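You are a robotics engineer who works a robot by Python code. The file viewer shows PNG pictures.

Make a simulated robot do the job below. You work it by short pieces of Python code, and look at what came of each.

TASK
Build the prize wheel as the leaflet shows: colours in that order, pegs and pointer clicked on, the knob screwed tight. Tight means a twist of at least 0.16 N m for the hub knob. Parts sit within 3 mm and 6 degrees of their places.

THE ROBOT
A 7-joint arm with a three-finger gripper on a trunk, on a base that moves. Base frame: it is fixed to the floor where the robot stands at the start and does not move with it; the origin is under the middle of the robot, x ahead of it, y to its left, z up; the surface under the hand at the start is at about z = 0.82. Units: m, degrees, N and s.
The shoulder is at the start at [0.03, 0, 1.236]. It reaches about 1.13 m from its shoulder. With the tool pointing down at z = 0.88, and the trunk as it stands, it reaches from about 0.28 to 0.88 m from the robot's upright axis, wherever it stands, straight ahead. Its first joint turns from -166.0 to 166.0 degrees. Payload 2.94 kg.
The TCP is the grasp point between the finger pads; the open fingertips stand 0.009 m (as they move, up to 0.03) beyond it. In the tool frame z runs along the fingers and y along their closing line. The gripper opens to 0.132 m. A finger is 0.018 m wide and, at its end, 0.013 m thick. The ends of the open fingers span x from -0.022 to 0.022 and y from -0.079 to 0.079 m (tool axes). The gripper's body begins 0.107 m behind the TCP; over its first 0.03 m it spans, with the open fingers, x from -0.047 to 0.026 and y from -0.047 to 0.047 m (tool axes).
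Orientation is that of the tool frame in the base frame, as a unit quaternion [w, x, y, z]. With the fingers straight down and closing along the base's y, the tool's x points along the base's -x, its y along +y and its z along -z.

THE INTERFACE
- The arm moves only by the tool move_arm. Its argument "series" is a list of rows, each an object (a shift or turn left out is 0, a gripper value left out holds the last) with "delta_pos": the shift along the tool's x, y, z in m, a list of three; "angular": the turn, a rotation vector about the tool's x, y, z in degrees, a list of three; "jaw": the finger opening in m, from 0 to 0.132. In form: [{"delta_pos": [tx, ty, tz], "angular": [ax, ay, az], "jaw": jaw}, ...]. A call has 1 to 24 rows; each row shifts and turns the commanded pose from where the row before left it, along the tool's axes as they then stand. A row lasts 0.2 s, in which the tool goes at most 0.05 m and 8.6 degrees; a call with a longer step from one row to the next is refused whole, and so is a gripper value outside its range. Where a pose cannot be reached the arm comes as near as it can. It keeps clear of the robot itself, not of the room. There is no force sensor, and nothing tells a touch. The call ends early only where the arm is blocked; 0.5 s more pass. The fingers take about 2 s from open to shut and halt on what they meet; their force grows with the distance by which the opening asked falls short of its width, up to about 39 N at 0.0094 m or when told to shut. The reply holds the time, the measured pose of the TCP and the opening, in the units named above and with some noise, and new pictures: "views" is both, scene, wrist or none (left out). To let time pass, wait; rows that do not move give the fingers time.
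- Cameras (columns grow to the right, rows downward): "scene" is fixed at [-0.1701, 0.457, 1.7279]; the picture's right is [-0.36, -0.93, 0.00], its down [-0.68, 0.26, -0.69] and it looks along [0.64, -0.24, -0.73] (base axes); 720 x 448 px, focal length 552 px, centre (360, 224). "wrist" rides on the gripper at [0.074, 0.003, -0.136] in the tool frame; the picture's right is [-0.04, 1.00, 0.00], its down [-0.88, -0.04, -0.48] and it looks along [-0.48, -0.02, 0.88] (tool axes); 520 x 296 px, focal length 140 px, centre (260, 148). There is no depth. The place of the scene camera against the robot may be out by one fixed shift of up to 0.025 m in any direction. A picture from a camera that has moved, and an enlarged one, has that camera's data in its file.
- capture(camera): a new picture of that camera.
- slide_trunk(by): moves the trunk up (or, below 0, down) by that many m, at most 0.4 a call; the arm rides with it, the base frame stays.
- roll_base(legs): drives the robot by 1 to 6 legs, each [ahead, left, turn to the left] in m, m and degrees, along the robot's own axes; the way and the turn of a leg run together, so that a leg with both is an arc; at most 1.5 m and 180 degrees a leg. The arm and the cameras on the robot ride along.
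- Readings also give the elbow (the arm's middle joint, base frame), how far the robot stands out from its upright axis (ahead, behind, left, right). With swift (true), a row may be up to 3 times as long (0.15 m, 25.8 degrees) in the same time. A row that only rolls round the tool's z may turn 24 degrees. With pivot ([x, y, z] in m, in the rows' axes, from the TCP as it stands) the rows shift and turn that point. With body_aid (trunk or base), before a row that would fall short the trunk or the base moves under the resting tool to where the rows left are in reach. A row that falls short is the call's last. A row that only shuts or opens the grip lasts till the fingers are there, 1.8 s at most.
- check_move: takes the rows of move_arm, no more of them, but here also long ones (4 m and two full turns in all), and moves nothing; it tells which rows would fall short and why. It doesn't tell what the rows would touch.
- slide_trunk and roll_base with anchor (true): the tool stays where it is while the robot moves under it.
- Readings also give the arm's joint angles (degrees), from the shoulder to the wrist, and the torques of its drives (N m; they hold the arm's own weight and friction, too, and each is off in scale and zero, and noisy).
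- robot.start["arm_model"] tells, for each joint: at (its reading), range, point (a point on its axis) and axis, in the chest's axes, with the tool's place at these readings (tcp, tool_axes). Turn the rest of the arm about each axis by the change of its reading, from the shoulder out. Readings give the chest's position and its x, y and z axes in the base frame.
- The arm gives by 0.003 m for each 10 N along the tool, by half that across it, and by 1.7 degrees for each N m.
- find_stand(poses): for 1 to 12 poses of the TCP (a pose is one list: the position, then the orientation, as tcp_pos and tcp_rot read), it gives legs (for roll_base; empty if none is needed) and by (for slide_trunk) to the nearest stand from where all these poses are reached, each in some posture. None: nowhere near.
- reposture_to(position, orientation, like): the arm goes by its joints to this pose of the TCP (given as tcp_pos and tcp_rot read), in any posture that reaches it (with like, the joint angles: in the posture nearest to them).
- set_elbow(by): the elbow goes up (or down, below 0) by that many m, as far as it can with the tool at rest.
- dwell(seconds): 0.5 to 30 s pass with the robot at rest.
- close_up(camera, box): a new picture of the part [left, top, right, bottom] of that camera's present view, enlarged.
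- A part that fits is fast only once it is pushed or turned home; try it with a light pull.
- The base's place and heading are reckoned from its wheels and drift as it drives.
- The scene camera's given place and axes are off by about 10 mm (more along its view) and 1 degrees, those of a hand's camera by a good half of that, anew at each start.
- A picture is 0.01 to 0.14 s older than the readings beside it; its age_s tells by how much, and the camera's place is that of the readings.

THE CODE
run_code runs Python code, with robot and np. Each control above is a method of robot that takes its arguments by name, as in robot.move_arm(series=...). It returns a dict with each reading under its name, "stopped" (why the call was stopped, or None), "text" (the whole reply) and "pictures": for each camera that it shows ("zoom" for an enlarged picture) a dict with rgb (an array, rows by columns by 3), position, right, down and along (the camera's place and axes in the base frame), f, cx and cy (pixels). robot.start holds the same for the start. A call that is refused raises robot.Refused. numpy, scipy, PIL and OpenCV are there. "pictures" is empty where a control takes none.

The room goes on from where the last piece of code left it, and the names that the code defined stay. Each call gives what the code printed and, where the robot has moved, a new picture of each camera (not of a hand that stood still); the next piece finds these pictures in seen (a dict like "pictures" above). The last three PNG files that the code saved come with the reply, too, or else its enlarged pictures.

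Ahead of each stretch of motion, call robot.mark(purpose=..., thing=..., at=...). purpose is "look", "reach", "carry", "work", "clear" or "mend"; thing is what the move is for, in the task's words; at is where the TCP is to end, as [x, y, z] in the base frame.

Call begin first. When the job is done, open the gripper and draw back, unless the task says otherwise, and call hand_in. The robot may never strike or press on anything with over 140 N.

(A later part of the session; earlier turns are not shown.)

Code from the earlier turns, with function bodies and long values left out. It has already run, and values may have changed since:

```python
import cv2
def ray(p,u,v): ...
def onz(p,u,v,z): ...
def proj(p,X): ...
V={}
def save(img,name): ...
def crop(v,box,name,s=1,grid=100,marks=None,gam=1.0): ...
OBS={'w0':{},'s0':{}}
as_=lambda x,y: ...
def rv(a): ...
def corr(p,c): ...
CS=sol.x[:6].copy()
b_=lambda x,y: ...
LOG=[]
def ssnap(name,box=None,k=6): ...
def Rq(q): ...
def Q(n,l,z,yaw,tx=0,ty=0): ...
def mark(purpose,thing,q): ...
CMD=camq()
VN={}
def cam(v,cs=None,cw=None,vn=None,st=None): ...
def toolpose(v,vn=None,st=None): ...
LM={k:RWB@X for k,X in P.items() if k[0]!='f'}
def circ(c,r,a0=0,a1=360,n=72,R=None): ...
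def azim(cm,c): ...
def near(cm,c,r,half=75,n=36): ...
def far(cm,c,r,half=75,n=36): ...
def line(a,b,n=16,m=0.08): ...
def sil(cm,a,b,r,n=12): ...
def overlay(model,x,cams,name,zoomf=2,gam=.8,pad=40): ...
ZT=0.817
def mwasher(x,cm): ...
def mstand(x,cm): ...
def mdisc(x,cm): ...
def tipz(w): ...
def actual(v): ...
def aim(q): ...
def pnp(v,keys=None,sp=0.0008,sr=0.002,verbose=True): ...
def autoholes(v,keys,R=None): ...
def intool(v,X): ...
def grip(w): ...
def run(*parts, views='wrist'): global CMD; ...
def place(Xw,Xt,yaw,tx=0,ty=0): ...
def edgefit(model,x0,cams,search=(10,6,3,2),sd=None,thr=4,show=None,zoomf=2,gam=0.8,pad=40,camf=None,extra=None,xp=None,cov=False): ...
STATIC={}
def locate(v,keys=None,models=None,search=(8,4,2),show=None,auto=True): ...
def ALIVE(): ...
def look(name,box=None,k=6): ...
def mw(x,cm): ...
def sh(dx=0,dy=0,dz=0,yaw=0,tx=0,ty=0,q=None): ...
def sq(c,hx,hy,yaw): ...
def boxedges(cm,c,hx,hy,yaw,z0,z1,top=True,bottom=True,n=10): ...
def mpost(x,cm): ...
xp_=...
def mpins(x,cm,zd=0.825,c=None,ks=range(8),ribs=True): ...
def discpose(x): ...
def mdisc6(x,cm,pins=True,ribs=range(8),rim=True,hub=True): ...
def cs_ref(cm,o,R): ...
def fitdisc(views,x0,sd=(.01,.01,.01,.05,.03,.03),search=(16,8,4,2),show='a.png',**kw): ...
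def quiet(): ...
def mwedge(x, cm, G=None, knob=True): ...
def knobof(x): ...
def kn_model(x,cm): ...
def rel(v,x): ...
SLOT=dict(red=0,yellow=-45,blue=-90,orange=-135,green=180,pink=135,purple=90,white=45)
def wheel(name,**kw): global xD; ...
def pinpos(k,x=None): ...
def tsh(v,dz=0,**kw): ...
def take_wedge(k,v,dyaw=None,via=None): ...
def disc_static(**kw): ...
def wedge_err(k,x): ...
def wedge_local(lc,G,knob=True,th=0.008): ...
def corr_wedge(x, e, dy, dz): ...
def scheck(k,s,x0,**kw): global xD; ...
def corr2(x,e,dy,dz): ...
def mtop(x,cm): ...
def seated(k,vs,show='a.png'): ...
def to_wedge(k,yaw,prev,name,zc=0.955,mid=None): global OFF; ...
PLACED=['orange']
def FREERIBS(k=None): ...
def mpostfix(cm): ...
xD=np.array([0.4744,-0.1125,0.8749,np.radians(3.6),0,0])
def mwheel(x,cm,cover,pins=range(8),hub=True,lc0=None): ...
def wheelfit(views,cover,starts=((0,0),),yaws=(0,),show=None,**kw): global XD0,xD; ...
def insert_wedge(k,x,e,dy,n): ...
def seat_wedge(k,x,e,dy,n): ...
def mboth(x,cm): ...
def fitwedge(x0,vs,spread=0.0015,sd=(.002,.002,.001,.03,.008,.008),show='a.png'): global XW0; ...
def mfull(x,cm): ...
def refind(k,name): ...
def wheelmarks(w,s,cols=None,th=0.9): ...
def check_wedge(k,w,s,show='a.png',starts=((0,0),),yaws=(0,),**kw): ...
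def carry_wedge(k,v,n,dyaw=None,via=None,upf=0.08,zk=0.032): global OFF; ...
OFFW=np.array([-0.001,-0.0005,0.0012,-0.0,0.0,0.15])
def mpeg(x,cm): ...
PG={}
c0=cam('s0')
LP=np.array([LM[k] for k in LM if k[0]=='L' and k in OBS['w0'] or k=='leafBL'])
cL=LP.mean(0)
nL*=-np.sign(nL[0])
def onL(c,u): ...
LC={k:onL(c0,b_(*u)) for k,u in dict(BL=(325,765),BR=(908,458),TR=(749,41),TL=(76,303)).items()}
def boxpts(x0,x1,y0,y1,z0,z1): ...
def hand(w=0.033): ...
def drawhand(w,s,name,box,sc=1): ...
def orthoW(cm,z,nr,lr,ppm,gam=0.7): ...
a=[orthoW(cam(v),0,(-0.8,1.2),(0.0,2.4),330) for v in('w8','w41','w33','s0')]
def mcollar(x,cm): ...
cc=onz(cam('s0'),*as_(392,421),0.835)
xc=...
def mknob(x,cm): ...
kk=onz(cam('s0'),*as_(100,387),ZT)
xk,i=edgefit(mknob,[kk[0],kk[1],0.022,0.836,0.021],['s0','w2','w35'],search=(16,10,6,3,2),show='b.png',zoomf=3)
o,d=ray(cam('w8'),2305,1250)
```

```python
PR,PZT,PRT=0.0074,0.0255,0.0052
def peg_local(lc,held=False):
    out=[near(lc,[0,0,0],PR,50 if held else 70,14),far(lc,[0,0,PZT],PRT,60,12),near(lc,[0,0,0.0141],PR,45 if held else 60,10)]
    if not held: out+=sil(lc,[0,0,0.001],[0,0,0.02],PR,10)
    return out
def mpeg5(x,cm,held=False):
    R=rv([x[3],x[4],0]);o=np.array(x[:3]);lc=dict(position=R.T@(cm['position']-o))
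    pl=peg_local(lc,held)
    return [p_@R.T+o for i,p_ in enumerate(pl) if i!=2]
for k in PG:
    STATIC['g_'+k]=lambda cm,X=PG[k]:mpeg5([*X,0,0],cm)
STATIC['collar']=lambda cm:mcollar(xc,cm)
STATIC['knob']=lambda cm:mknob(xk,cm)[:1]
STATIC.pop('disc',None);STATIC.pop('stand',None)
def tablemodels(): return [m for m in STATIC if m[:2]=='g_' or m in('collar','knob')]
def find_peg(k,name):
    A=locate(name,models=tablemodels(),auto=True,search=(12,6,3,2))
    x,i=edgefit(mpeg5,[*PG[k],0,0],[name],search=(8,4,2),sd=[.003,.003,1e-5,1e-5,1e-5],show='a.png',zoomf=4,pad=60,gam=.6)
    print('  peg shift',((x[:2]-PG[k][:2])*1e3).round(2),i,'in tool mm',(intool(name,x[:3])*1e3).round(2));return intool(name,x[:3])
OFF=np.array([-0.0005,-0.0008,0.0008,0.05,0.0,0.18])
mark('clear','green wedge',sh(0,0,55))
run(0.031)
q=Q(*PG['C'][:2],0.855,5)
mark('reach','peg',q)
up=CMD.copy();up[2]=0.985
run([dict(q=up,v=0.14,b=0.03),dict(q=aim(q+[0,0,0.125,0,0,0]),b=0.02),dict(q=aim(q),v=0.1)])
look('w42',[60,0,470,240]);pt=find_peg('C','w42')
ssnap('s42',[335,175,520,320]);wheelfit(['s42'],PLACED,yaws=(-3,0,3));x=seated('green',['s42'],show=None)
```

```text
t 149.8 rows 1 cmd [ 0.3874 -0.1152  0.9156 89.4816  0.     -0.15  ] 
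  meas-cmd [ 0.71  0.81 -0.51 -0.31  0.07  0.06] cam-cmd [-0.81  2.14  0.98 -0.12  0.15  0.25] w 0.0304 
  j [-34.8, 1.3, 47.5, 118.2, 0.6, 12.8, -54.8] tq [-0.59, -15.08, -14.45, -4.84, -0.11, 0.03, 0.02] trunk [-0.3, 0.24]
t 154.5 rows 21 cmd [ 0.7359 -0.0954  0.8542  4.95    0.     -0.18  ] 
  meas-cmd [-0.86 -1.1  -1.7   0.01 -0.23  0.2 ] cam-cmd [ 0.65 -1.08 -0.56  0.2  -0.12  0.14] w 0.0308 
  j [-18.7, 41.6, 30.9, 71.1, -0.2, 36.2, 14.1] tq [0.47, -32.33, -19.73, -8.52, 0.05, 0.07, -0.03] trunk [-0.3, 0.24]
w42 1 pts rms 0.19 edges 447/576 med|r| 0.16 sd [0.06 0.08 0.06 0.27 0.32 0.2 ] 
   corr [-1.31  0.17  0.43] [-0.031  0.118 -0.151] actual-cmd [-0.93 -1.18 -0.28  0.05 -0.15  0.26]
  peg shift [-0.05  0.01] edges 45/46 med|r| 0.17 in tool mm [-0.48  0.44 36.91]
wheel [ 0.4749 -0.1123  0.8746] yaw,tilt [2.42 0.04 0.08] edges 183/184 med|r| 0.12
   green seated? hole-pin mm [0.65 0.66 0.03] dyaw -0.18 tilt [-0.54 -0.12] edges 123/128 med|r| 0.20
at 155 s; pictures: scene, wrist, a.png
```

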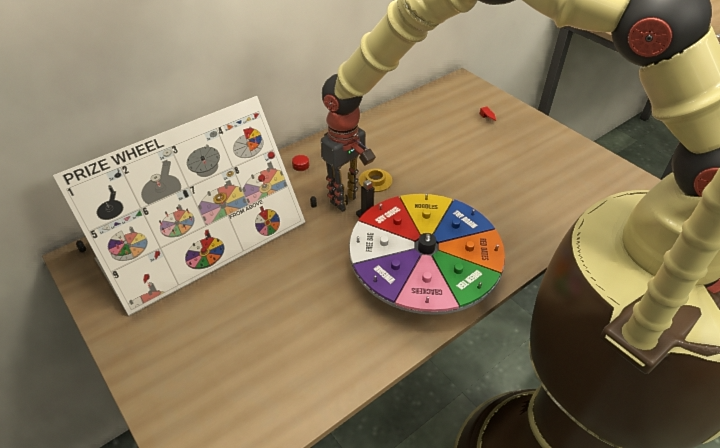

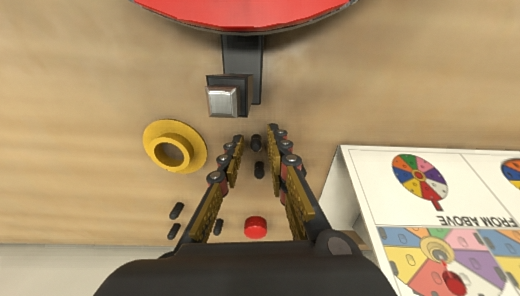

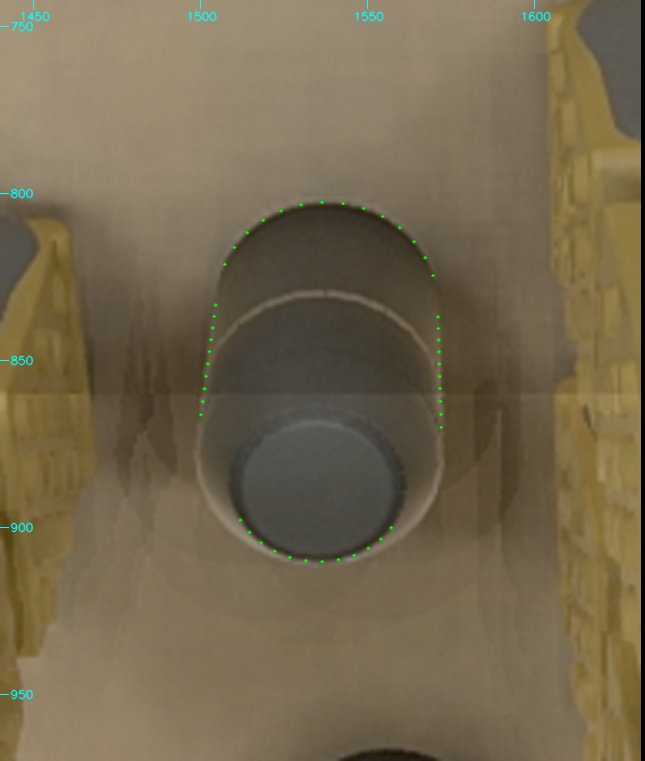

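```python
PT=np.array([0,0.0006,0.0336])
def pintop(c,h=0.022):
    o,R=discpose(xD);a=np.radians(SLOT[c]);return o+R@[0.1419*np.cos(a),0.1419*np.sin(a),h]
def carry_peg(k,pt,c,yaw,n,mid=None,zup=0.985,b=0.03):
    global OFF
    g=tsh([pt[0],pt[1]-PT[1]],-(pt[2]-PT[2])*1e3)
    mark('reach','peg',g)
    run([dict(q=g,jaw=0.022)],0.004)
    if not 0.011<LOG[-1]['width']<0.0165: print('odd width');return
    OFF=OFFW.copy();q=place(pintop(c)+[0,0,0.004],PT,yaw)
    mark('carry','peg',q);up=CMD.copy();up[2]=zup
    run([dict(q=up,v=0.16,b=b)]+(mid or [])+[dict(q=aim(q+[0,0,0.034,0,0,0]),b=0.015),dict(q=aim(q),v=0.06)])
    STATIC.pop('g_'+k,None)
    look('w%d'%n,[60,0,470,240]);ssnap('s%d'%n,[335,170,520,320])
OFFW=np.array([-0.0005,-0.0003,0.0008,-0.0,0.0,0.15])
carry_peg('C',pt,'white',-40,43)
crop('w43',[1300,650,1800,1050],'a.png',2,gam=.6,grid=50)
u=proj(cam('s43'),pintop('white'));crop('s43',[u[0]-130,u[1]-150,u[0]+130,u[1]+80],'b.png',3.5,gam=.7,grid=50)
```

```text
t 155.8 rows 2 cmd [ 0.7364 -0.0955  0.8509  4.95    0.     -0.18  ] 
  meas-cmd [ 0.16 -2.5   0.21  0.01 -0.22  0.32] cam-cmd [ 0.76 -2.07 -0.51  0.04 -0.18  0.19] w 0.0131 
  j [-18.7, 42.0, 30.9, 70.9, -0.3, 36.1, 14.1] tq [0.23, -32.5, -20.4, -9.41, -0.04, 0.02, 0.11] trunk [-0.3, 0.24]
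t 159.1 rows 14 cmd [  0.571   -0.008    0.9334 -40.       0.      -0.15  ] 
  meas-cmd [ 0.73 -0.54 -0.66  0.1   0.    0.15] cam-cmd [ 0.46 -1.88 -0.02  0.29  0.01  0.2 ] w 0.0131 
  j [-33.0, 21.1, 36.3, 90.8, 0.1, 31.6, 72.9] tq [-0.13, -26.11, -18.11, -8.07, -0.08, -0.05, 0.12] trunk [-0.3, 0.24]
at 159 s; pictures: scene, wrist, a.png, b.png
```

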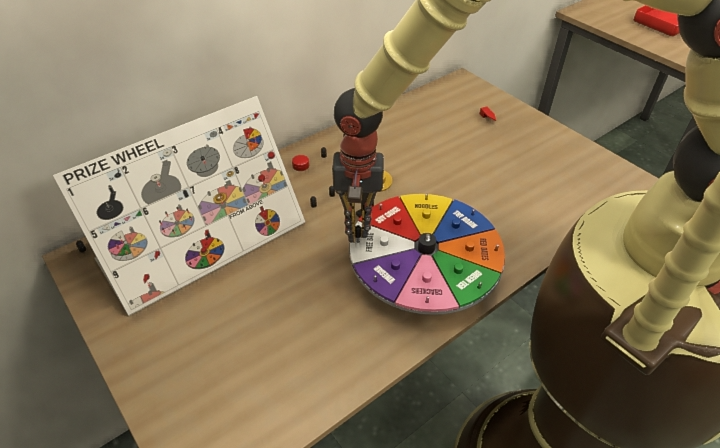

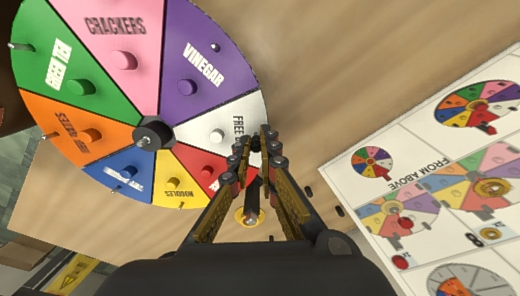

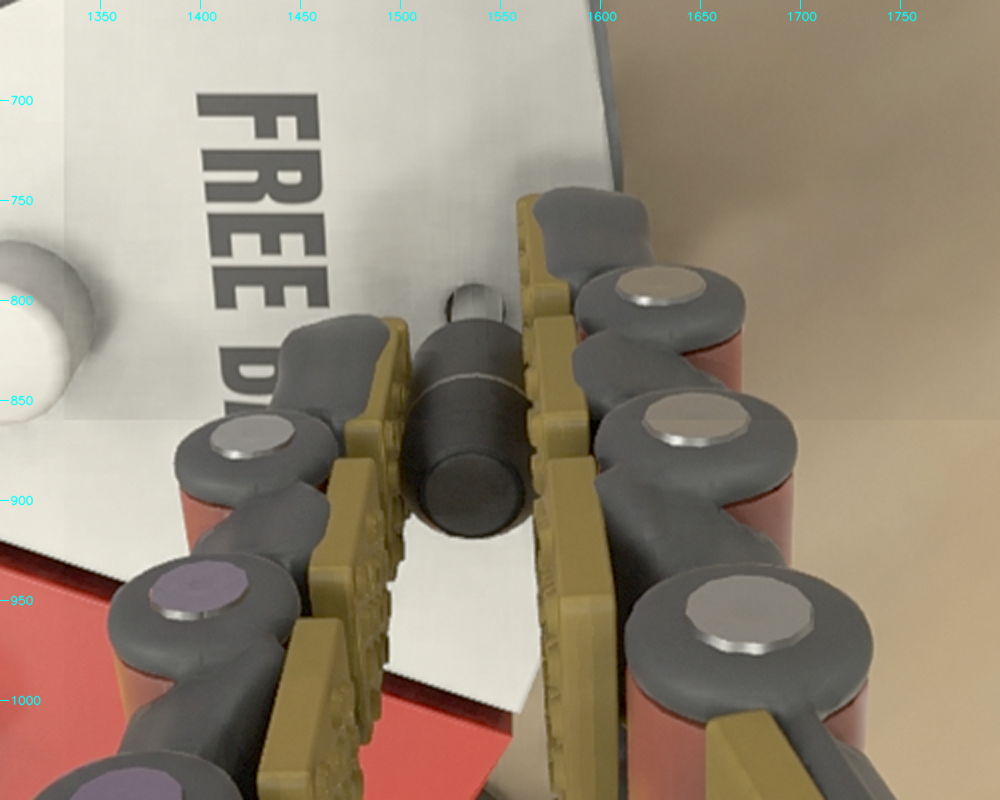

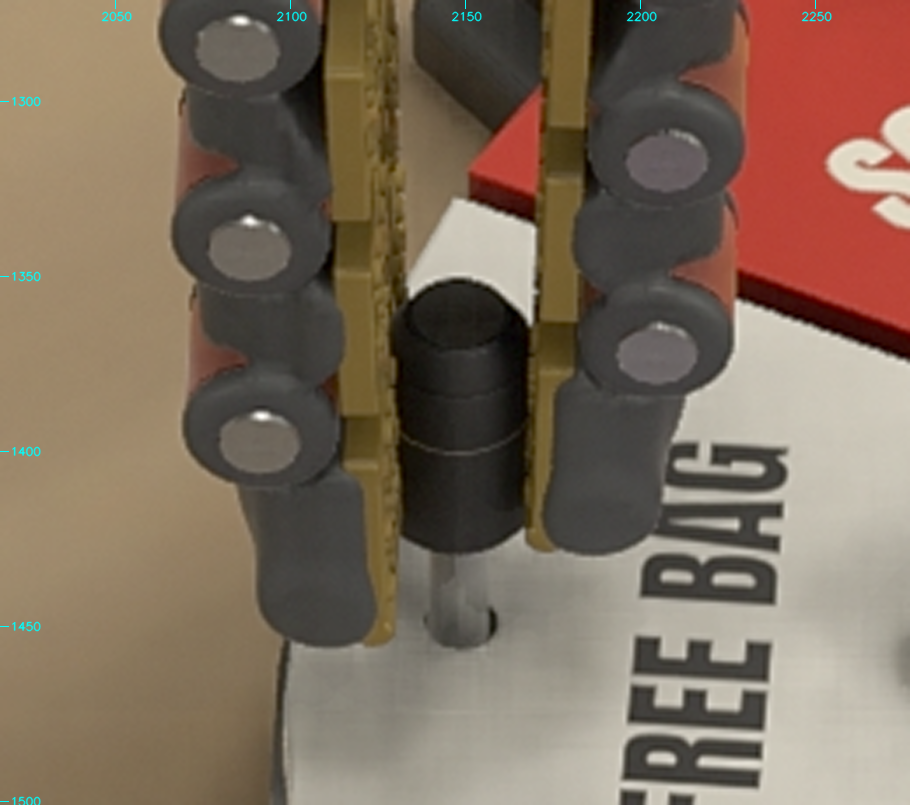

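```python
PEGGED=[]
_mwheel=mwheel
def mwheel(x,cm,cover,pins=None,hub=True):
    pg=[(SLOT[c]//45)%8 for c in PEGGED]
    out=_mwheel(x,cm,cover,[i for i in (range(8) if pins is None else pins) if i not in pg],hub)
    o,R=discpose(x)
    for k in pg:
        a=k*np.pi/4;p_=np.array([0.1419*np.cos(a),0.1419*np.sin(a),0.008]);lc=dict(position=R.T@(cm['position']-o)-p_)
        out+=[(u+p_)@R.T+o for u in [far(lc,[0,0,PZT],PRT,60,5)]+sil(lc,[0,0,0.002],[0,0,0.02],PR,6)]
    return out
def tiltstarts(c,mags=(0,)):
    a=np.radians(SLOT[c])+xD[3];tt=np.array([-np.sin(a),np.cos(a)]);return [tt*m for m in mags]
def check_peg(c,n,mags=(0,),first=False,yaws=(0,)):
    global PEGT
    w,s='w%s'%n,'s%s'%n;pins=[i for i in range(8) if i!=(SLOT[c]//45)%8]
    wheelfit([s],PLACED,tiltstarts(c,mags),yaws,pins=pins)
    STATIC['disc']=lambda cm,x=xD.copy():mwheel(x,cm,PLACED,pins=pins)
    wheelmarks(w,s);A=locate(w,models=['disc'],auto=False,search=(5,3,2))
    o,R=toolpose(w)
    if first: PEGT=(PT.copy(),np.array([0,0,-1.]))
    ax=R@PEGT[1];x0=np.r_[o+R@PEGT[0],-ax[1],ax[0]]
    x,i=edgefit(lambda x,cm:mpeg5(x,cm,True),x0,[w,s],search=(8,4,2),sd=[.002,.002,.001,.03,.03],show='a.png',zoomf=4,pad=50,gam=.6,cov=True)
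    Rp=rv([x[3],x[4],0]);PEGT=(R.T@(x[:3]-o),R.T@Rp[:,2])
    od,Rd_=discpose(xD);e=x[:3]-pintop(c,0.008);h=e@Rd_[:,2];e=x[:3]-pintop(c,0.008+min(h,0.014))
    print('   peg-pin mm',(e[:2]*1e3).round(2),'above wedge %.2f'%(h*1e3),'lean',np.degrees(x[3:]).round(2),i,'in tool',(PEGT[0]*1e3).round(2),np.degrees(PEGT[1][:2]).round(1))
    return x,e,h
x,e,h=check_peg('white',43,first=True)
```

```text
wheel [ 0.4749 -0.1123  0.8746] yaw,tilt [2.42 0.04 0.08] edges 169/170 med|r| 0.14
w43 13 pts rms 0.21 edges 61/128 med|r| 0.71 sd [0.1  0.08 0.1  0.39 0.47 0.21] 
   corr [ 0.17  1.07 -0.31] [ 0.072  0.058 -0.106] actual-cmd [ 0.4  -0.74 -0.45  0.19  0.08  0.26]
   peg-pin mm [ 1.52 -1.01] above wedge 16.02 lean [0.62 0.3 ] edges 46/52 med|r| 0.22 sd [0.15 0.16 0.27 8.59 8.56] in tool [-0.91  0.58 34.29] [-0.5 -0.3]
at 159 s; pictures: a.png
```

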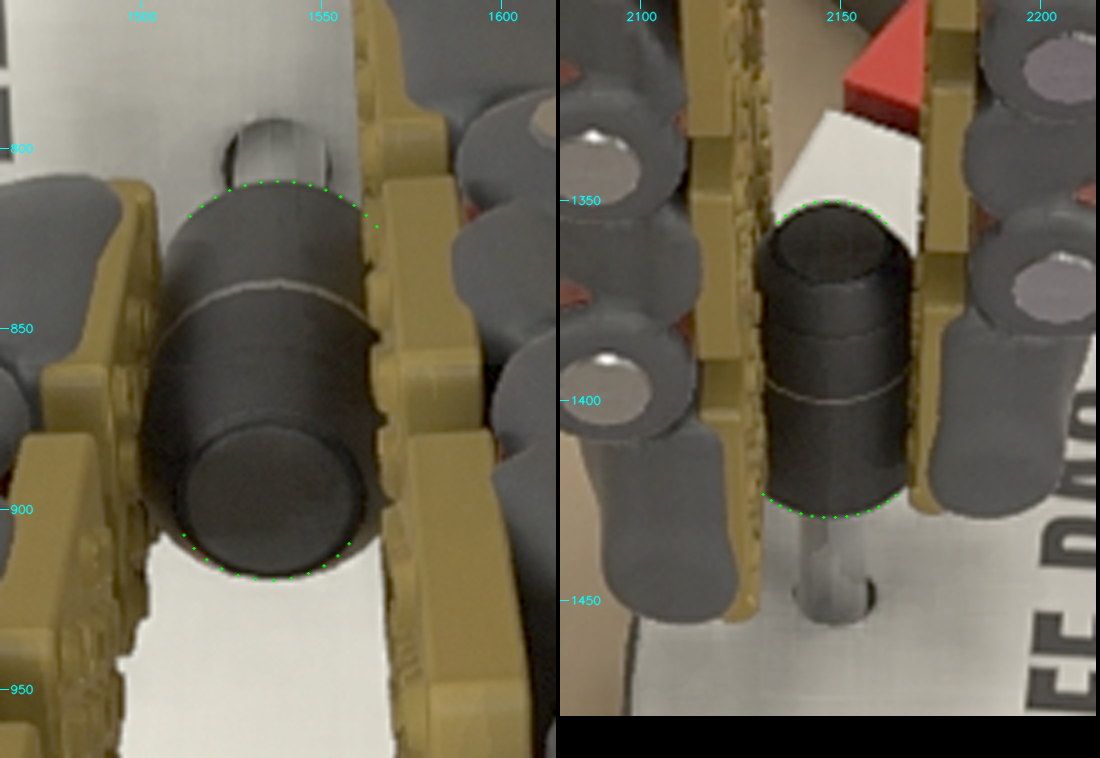

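```python
overlay(lambda x,cm:STATIC['disc'](cm),None,['w43'],'a.png')
c=cam('w43');uv=proj(c,np.concatenate(STATIC['disc'](c)));crop('w43',[360,0,1700,1300],'a.png',1.1,marks=list(uv)+[(*OBS['w43'][k],(255,0,255)) for k in OBS['w43']])
```

```text
at 159 s; pictures: a.png
```

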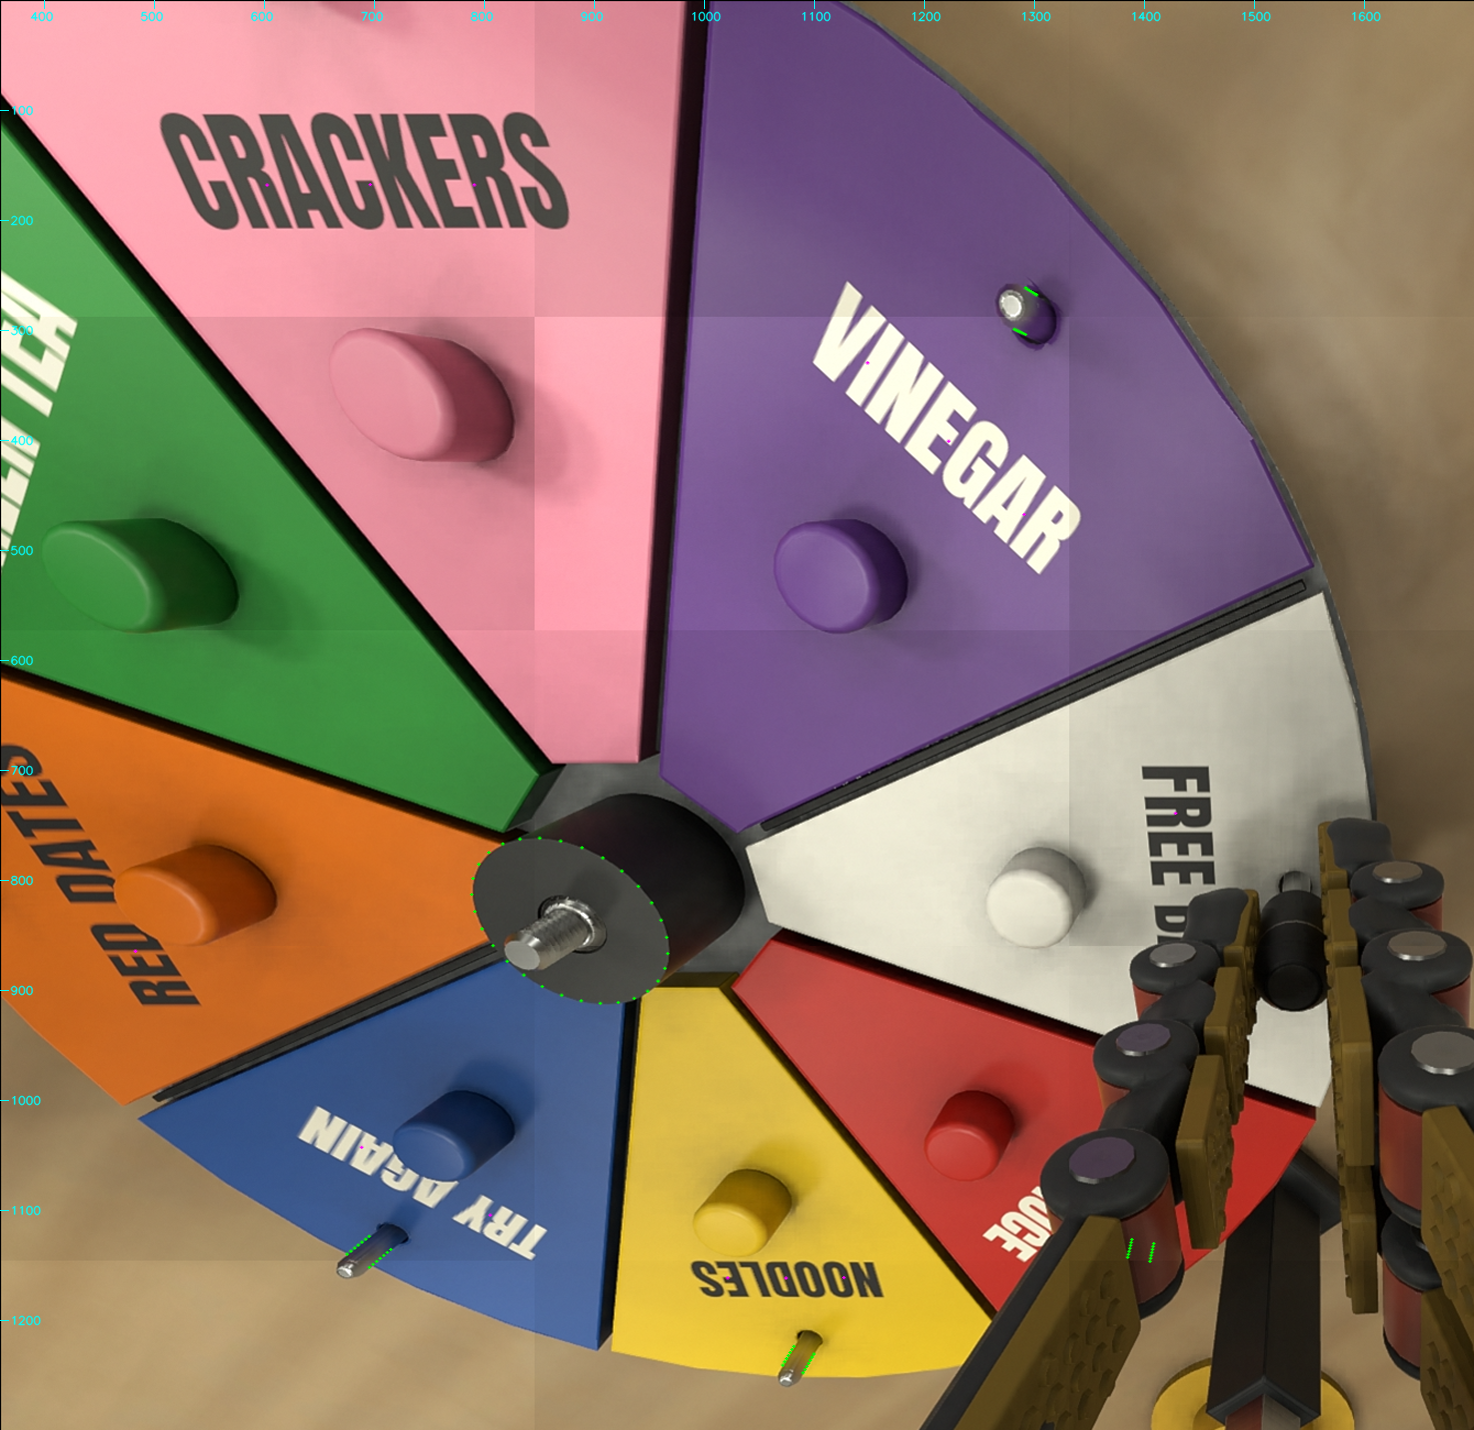

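```python
def both(n,wb=[60,0,470,240]): look('w%s'%n,wb);ssnap('s%s'%n,[335,170,520,320])
q=sh(-1.2,0.8,-0.8);mark('carry','peg',q)
run([dict(q=q,v=0.02)]);both(44)
x,e,h=check_peg('white',44)
```

```text
t 159.7 rows 1 cmd [  0.5698  -0.0072   0.9326 -40.       0.      -0.15  ] 
  meas-cmd [-0.01 -0.52 -0.36  0.21 -0.1   0.2 ] cam-cmd [-0.41 -1.53 -1.57  0.24  0.01  0.15] w 0.0131 
  j [-33.2, 21.0, 36.4, 91.0, 0.1, 31.4, 73.1] tq [-0.6, -25.2, -18.16, -8.4, 0.13, 0.0, -0.06] trunk [-0.3, 0.24]
wheel [ 0.4749 -0.1123  0.8746] yaw,tilt [2.42 0.04 0.08] edges 169/170 med|r| 0.14
w44 14 pts rms 0.23 edges 60/128 med|r| 0.63 sd [0.09 0.07 0.1  0.37 0.43 0.2 ] 
   corr [0.09 0.57 1.06] [ 0.022  0.092 -0.026] actual-cmd [-0.56 -0.93 -0.62  0.21  0.04  0.24]
   peg-pin mm [-0.65 -0.39] above wedge 15.12 lean [0.56 0.28] edges 46/52 med|r| 0.22 sd [0.15 0.17 0.27 8.88 8.26] in tool [-0.88  0.59 34.22] [-0.5 -0.3]
at 160 s; pictures: scene, wrist, a.png
```

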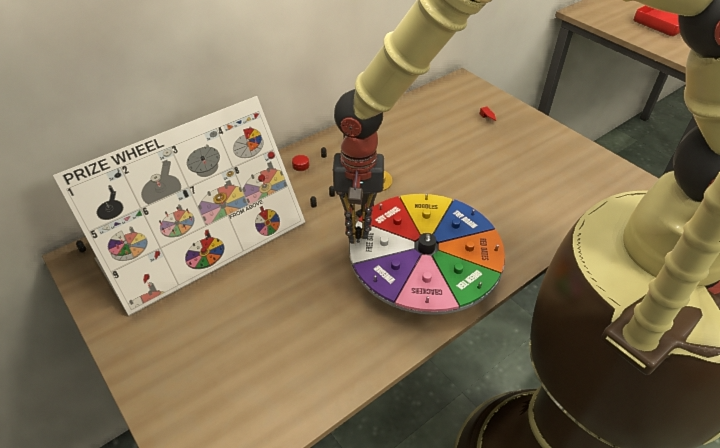

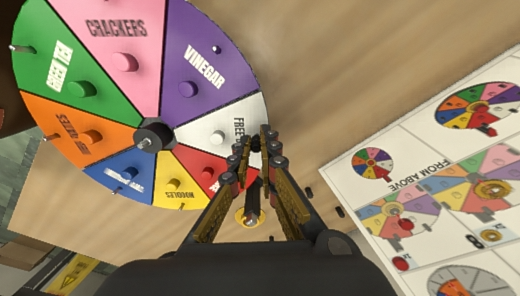

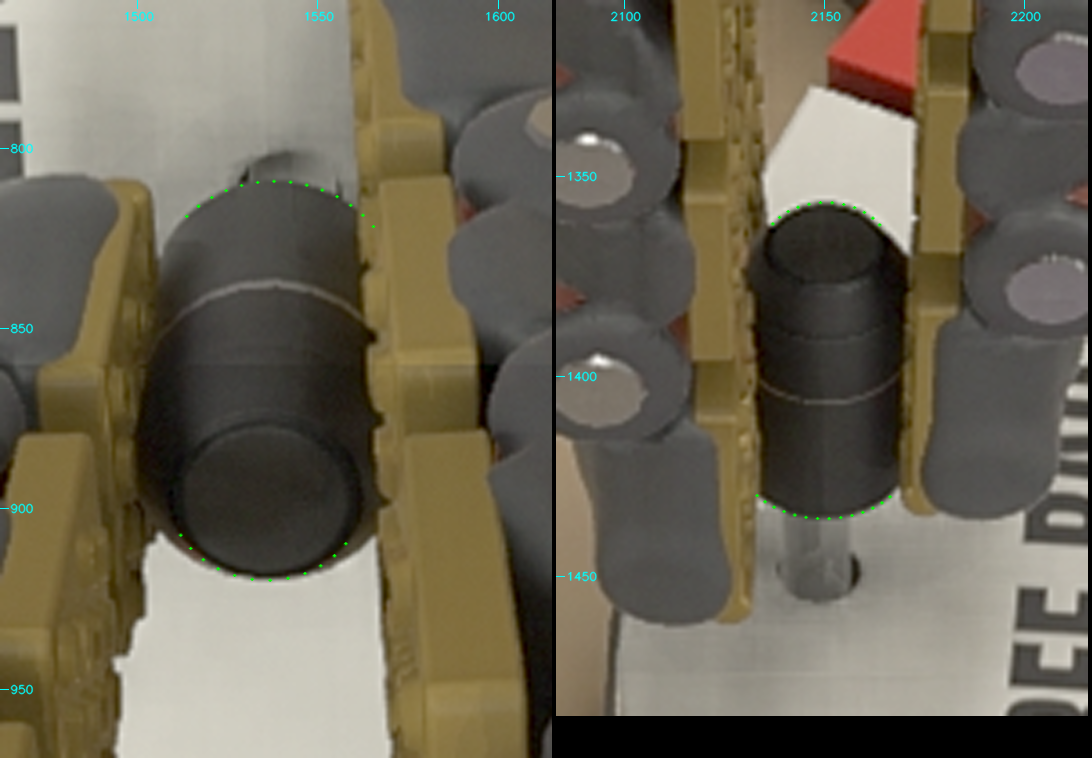

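```python
q=sh(0.3,0.2,-8);mark('carry','peg',q)
run([dict(q=q,v=0.02)]);both(45)
x,e,h=check_peg('white',45,mags=(0,0.8,1.6))
```

```text
t 160.6 rows 3 cmd [  0.5701  -0.007    0.9246 -40.       0.      -0.15  ] 
  meas-cmd [-0.52 -1.7  -0.06  0.21  0.05  0.25] cam-cmd [ 1.29 -1.74  0.73  0.2   0.02  0.14] w 0.0131 
  j [-33.1, 21.6, 36.7, 90.7, 0.2, 30.7, 72.9] tq [1.24, -25.53, -17.88, -7.61, -0.09, 0.23, 0.07] trunk [-0.3, 0.24]
wheel [ 0.4749 -0.1123  0.8747] yaw,tilt [2.42 0.04 0.08] edges 168/170 med|r| 0.13
w45 13 pts rms 0.17 edges 59/128 med|r| 0.79 sd [0.09 0.07 0.09 0.37 0.44 0.2 ] 
   corr [-1.35  0.05 -0.54] [0.101 0.067 0.009] actual-cmd [-0.22 -1.44  0.04  0.21  0.13  0.2 ]
   peg-pin mm [-0.01 -0.64] above wedge 7.80 lean [0.63 0.29] edges 46/52 med|r| 0.15 sd [0.15 0.16 0.27 8.37 8.16] in tool [-0.84  0.57 34.19] [-0.5 -0.2]
at 161 s; pictures: scene, wrist, a.png
```

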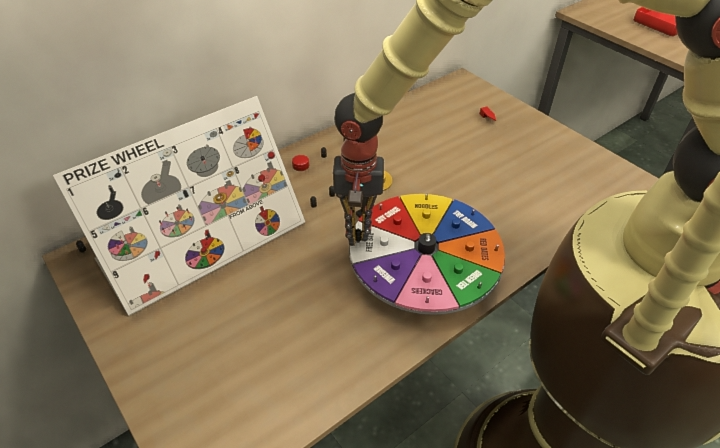

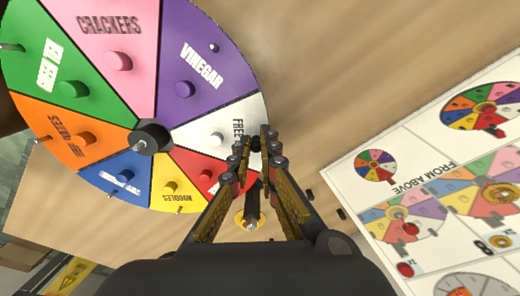

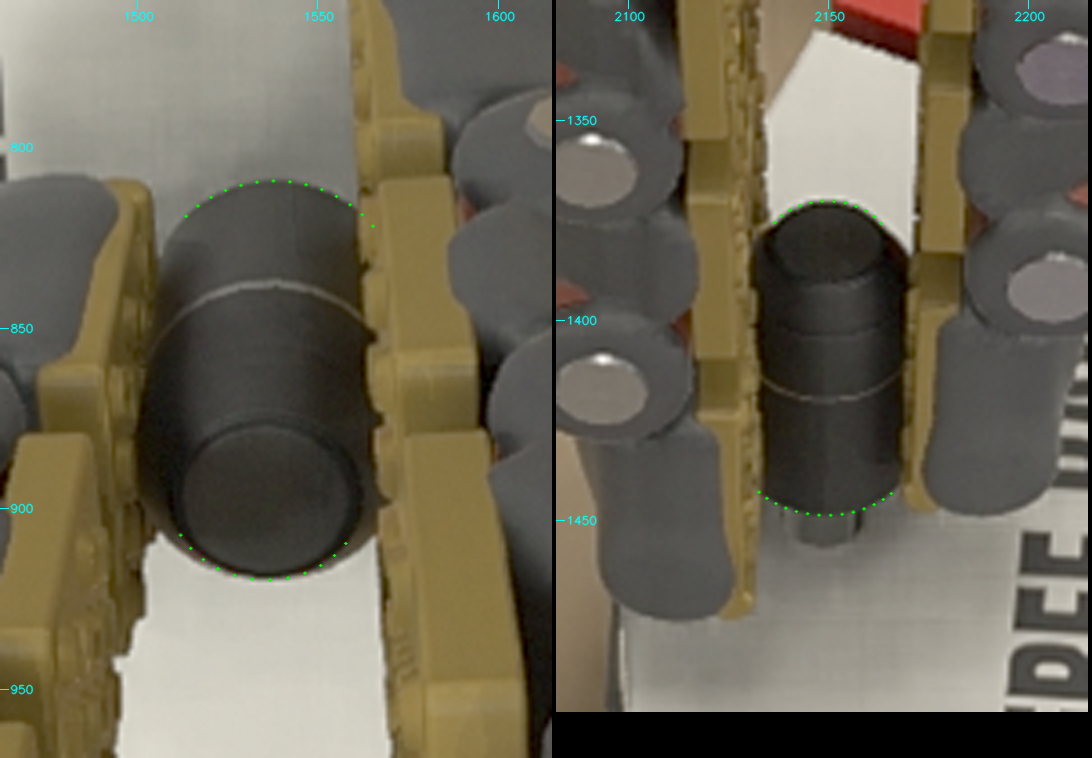

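```python
q=sh(0.2,0.4,-13);mark('work','peg',q)
run([dict(q=q,v=0.02)]);both(46)
x,e,h=check_peg('white',46,mags=(0,0.8,1.6,2.4))
```

```text
t 161.6 rows 4 cmd [  0.5703  -0.0066   0.9116 -40.       0.      -0.15  ] 
  meas-cmd [-1.   -2.33  2.34  0.21  0.    0.15] cam-cmd [ 0.26 -2.41  2.65  0.28 -0.05  0.18] w 0.0131 
  j [-33.1, 22.6, 37.1, 90.2, 0.1, 29.8, 73.0] tq [0.56, -23.37, -16.25, -6.73, 0.02, 0.07, -0.04] trunk [-0.3, 0.24]
wheel [ 0.4747 -0.1128  0.8749] yaw,tilt [ 2.49 -1.06  1.06] edges 170/170 med|r| 0.14
w46 12 pts rms 0.20 edges 49/128 med|r| 1.00 sd [0.09 0.07 0.1  0.43 0.49 0.21] 
   corr [-0.68  0.38 -0.13] [ 0.117  0.027 -0.05 ] actual-cmd [-0.52 -1.8   2.4   0.23  0.07  0.21]
   peg-pin mm [ 0.01 -0.26] above wedge 0.94 lean [0.43 0.11] edges 48/52 med|r| 0.09 sd [0.15 0.16 0.27 7.54 7.5 ] in tool [-0.71  0.62 33.83] [-0.3 -0.2]
at 162 s; pictures: scene, wrist, a.png
```

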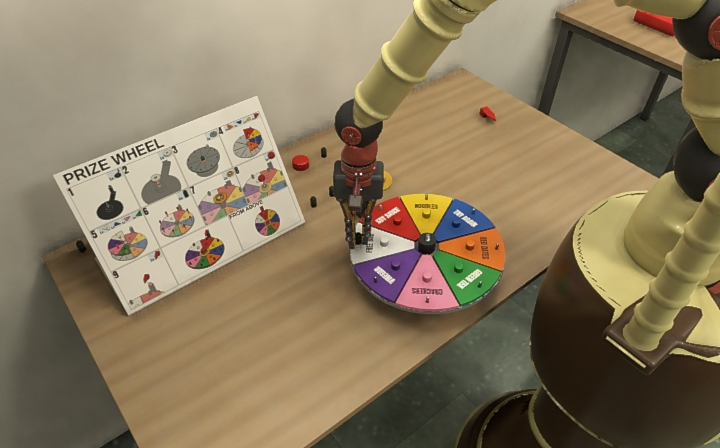

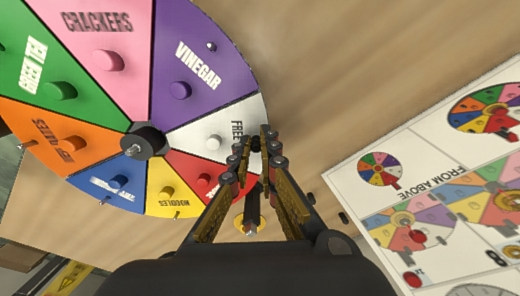

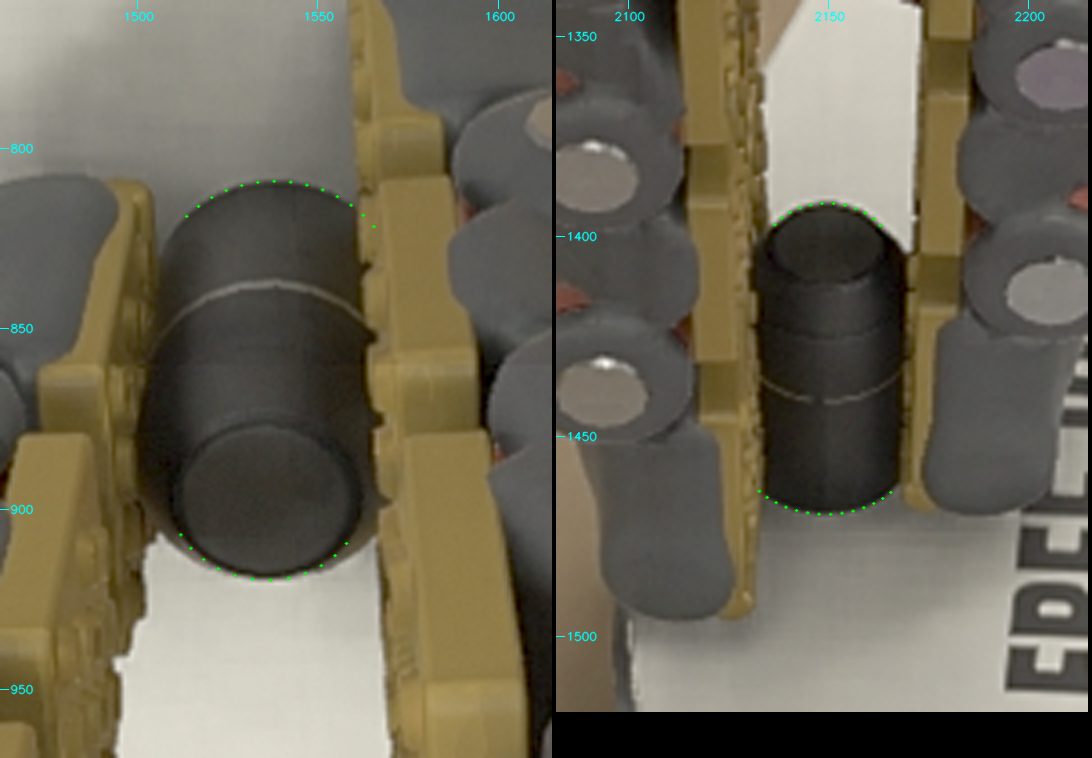

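```python
q=sh(0,0,-3.5);mark('work','peg',q)
run([dict(q=q,v=0.015)]);both(47)
x,e,h=check_peg('white',47,mags=(1.2,1.8,2.4))
def postcheck(s):
    x,i=edgefit(lambda x,cm:boxedges(cm,x[:2],xp_[5],xp_[5],np.degrees(xp_[2]),xp_[4]+x[2],xp_[6]+x[2],top='far'),[*xp_[:2],0],[s],search=(6,3,2),sd=[.002,.002,.0003],thr=2)
    print('   post moved',((x-[*xp_[:2],0])*1e3).round(2),i)
postcheck('s47');postcheck('s45')
```

```text
t 162.2 rows 2 cmd [  0.5703  -0.0066   0.9081 -40.       0.      -0.15  ] 
  meas-cmd [ 0.02 -0.76  5.14  0.21 -0.2   0.26] cam-cmd [-0.45 -1.3   4.8   0.19 -0.06  0.35] w 0.0131 
  j [-33.1, 23.2, 37.0, 89.7, 0.0, 30.1, 73.1] tq [0.31, -20.23, -14.73, -6.56, -0.08, -0.72, 0.08] trunk [-0.3, 0.24]
wheel [ 0.4744 -0.1125  0.8754] yaw,tilt [ 2.39 -1.14  1.23] edges 170/170 med|r| 0.14
w47 12 pts rms 0.24 edges 60/128 med|r| 0.77 sd [0.09 0.07 0.1  0.42 0.48 0.21] 
   corr [ 0.16 -0.3   0.5 ] [ 0.047 -0.002  0.023] actual-cmd [-0.27 -1.46  5.27  0.21 -0.02  0.35]
   peg-pin mm [ 0.32 -0.24] above wedge -0.14 lean [0.28 0.48] edges 48/52 med|r| 0.14 sd [0.15 0.16 0.28 8.12 7.62] in tool [-0.88  0.52 34.23] [-0.4 -0. ]
   post moved [0.87 0.93 0.01] edges 15/60 med|r| 0.73
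   post moved [-1.58  2.74 -0.08] edges 10/60 med|r| 0.41
at 162 s; pictures: scene, wrist, a.png
```

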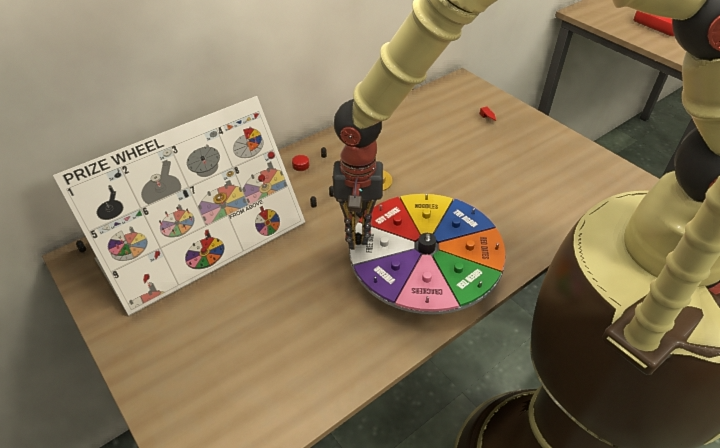

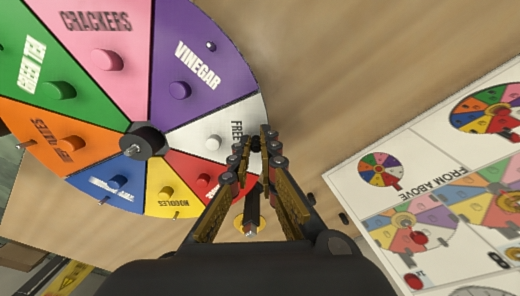

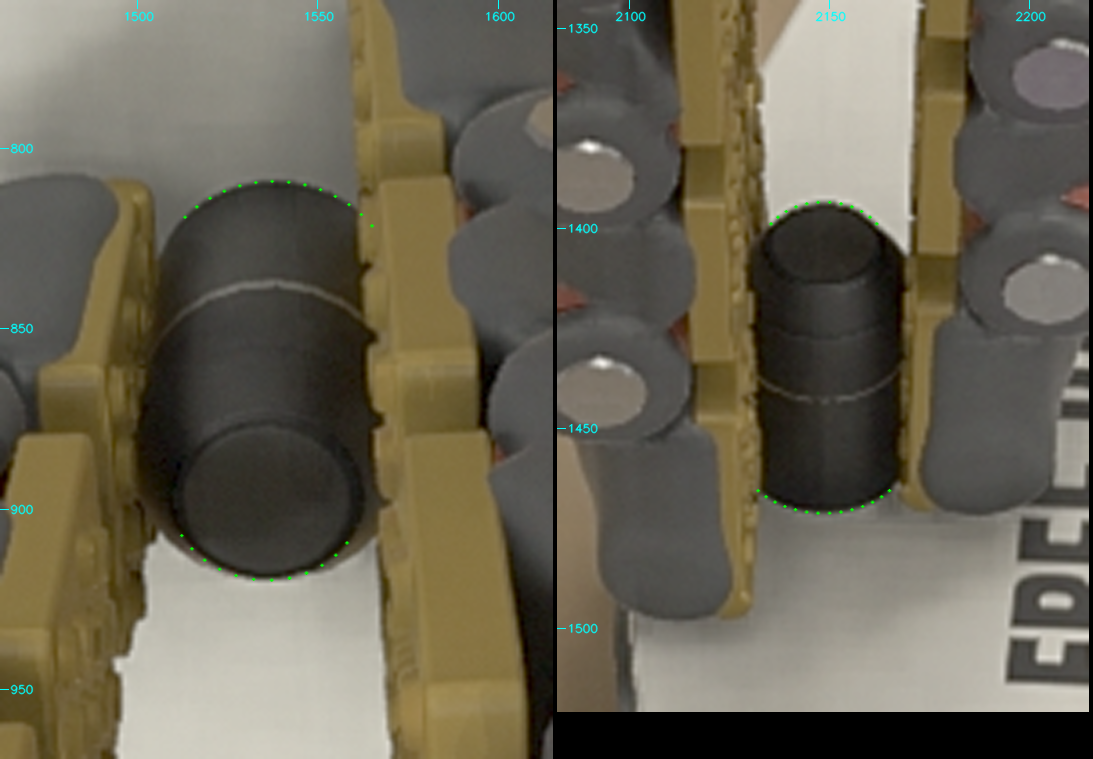

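```python
q=CMD.copy();q[2]=0.9168+0.0052;mark('work','peg',q)
run([dict(q=q,v=0.03)]);both(48)
x,e,h=check_peg('white',48,mags=(0,-0.8,-1.5))
```

```text
t 163.2 rows 3 cmd [  0.5703  -0.0066   0.922  -40.       0.      -0.15  ] 
  meas-cmd [ 0.47 -1.32 -1.5   0.21  0.25 -0.12] cam-cmd [-0.01 -0.98 -0.6   0.29  0.29 -0.11] w 0.0131 
  j [-33.1, 21.7, 37.0, 90.8, 0.3, 29.9, 72.9] tq [-0.11, -27.6, -18.98, -8.47, 0.11, 0.19, -0.05] trunk [-0.3, 0.24]
wheel [ 0.4751 -0.1125  0.8749] yaw,tilt [ 2.61  1.2  -0.76] edges 169/170 med|r| 0.13
w48 11 pts rms 0.16 edges 51/128 med|r| 0.82 sd [0.1  0.09 0.11 0.51 0.52 0.22] 
   corr [ 0.   -0.78 -0.61] [ 0.044  0.125 -0.117] actual-cmd [-0.4  -1.76 -1.37  0.17  0.34  0.02]
   peg-pin mm [ 0.49 -0.37] above wedge -0.15 lean [ 0.92 -0.02] edges 48/52 med|r| 0.17 sd [0.15 0.16 0.28 8.53 7.44] in tool [-0.93  0.62 34.38] [-0.5 -0.4]
at 163 s; pictures: scene, wrist, a.png
```

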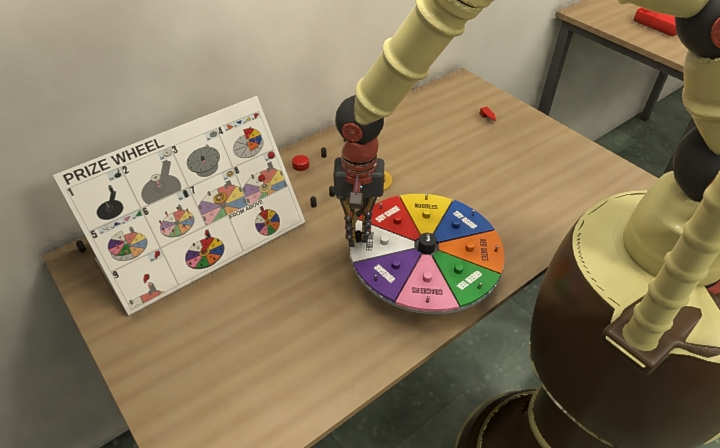

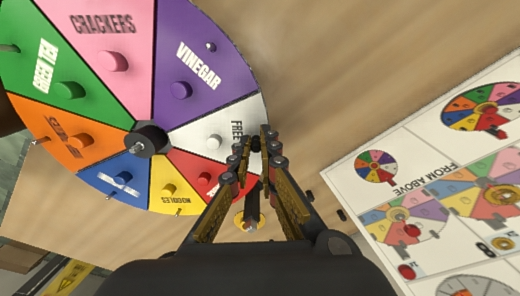

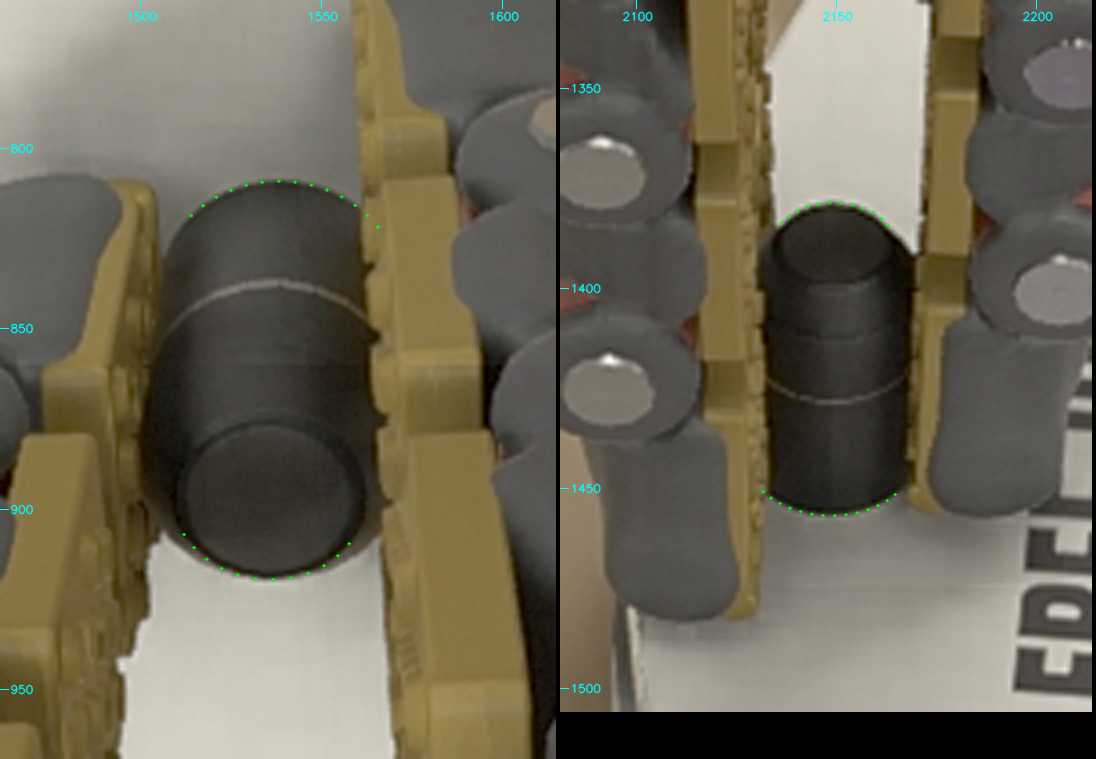

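```python
PEGGED.append('white');ZN=0.9168
def release_peg():
    q=CMD.copy();q[2]=ZN;mark('clear','peg',sh(0,0,50))
    run([dict(q=q,v=0.03)],0.030)
def to_peg(k,yaw,n,over=0.10,zup=0.985,via=None):
    global OFF
    OFF=np.array([-0.0005,-0.001,0.0003,0.05,-0.05,0.18])
    q=Q(*PG[k][:2],0.8545,yaw);mark('reach','peg',q)
    up=CMD.copy();up[2]=zup
    run([dict(q=up,v=0.15,b=0.025)]+(via or [])+[dict(q=aim(q+[0,0,over,0,0,0]),b=0.025),dict(q=aim(q),v=0.1)])
    look('w%d'%n,[60,0,470,240]);pt=find_peg(k,'w%d'%n)
    ssnap('s%d'%n,[335,175,520,320]);wheelfit(['s%d'%n],PLACED,yaws=(-3,0,3),show='b.png');return pt
release_peg()
pt=to_peg('B',5,49,over=0.12)
```

```text
t 164.3 rows 3 cmd [  0.5703  -0.0066   0.9168 -40.       0.      -0.15  ] 
  meas-cmd [-0.24 -2.25  0.    0.21  0.    0.15] cam-cmd [ 0.33 -1.97  0.2   0.24  0.09  0.07] w 0.0299 
  j [-33.1, 22.3, 37.1, 90.4, 0.1, 29.7, 72.9] tq [0.21, -25.49, -18.56, -8.61, 0.14, 0.07, 0.02] trunk [-0.3, 0.24]
t 167.7 rows 15 cmd [ 0.7789 -0.0894  0.8542  4.95    0.05   -0.18  ] 
  meas-cmd [ 0.27 -3.75 -0.5   0.01 -0.16  0.19] cam-cmd [ 1.22 -2.78  0.22  0.13 -0.1   0.32] w 0.0299 
  j [-17.8, 47.3, 27.5, 63.7, 0.0, 41.3, 13.0] tq [0.72, -34.76, -20.52, -9.48, 0.17, -0.1, 0.02] trunk [-0.3, 0.24]
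w49 1 pts rms 0.21 edges 390/530 med|r| 0.19 sd [0.06 0.07 0.04 0.26 0.34 0.17] 
   corr [-1.02 -0.07  0.35] [ 0.012  0.001 -0.057] actual-cmd [ 0.21 -2.9   0.56  0.07 -0.08  0.32]
  peg shift [-0.02  0.07] edges 44/46 med|r| 0.22 in tool mm [ 0.46  2.03 37.77]
wheel [ 0.4751 -0.1122  0.8746] yaw,tilt [2.43 0.07 0.03] edges 184/187 med|r| 0.15
at 168 s; pictures: scene, wrist, a.png, b.png
```

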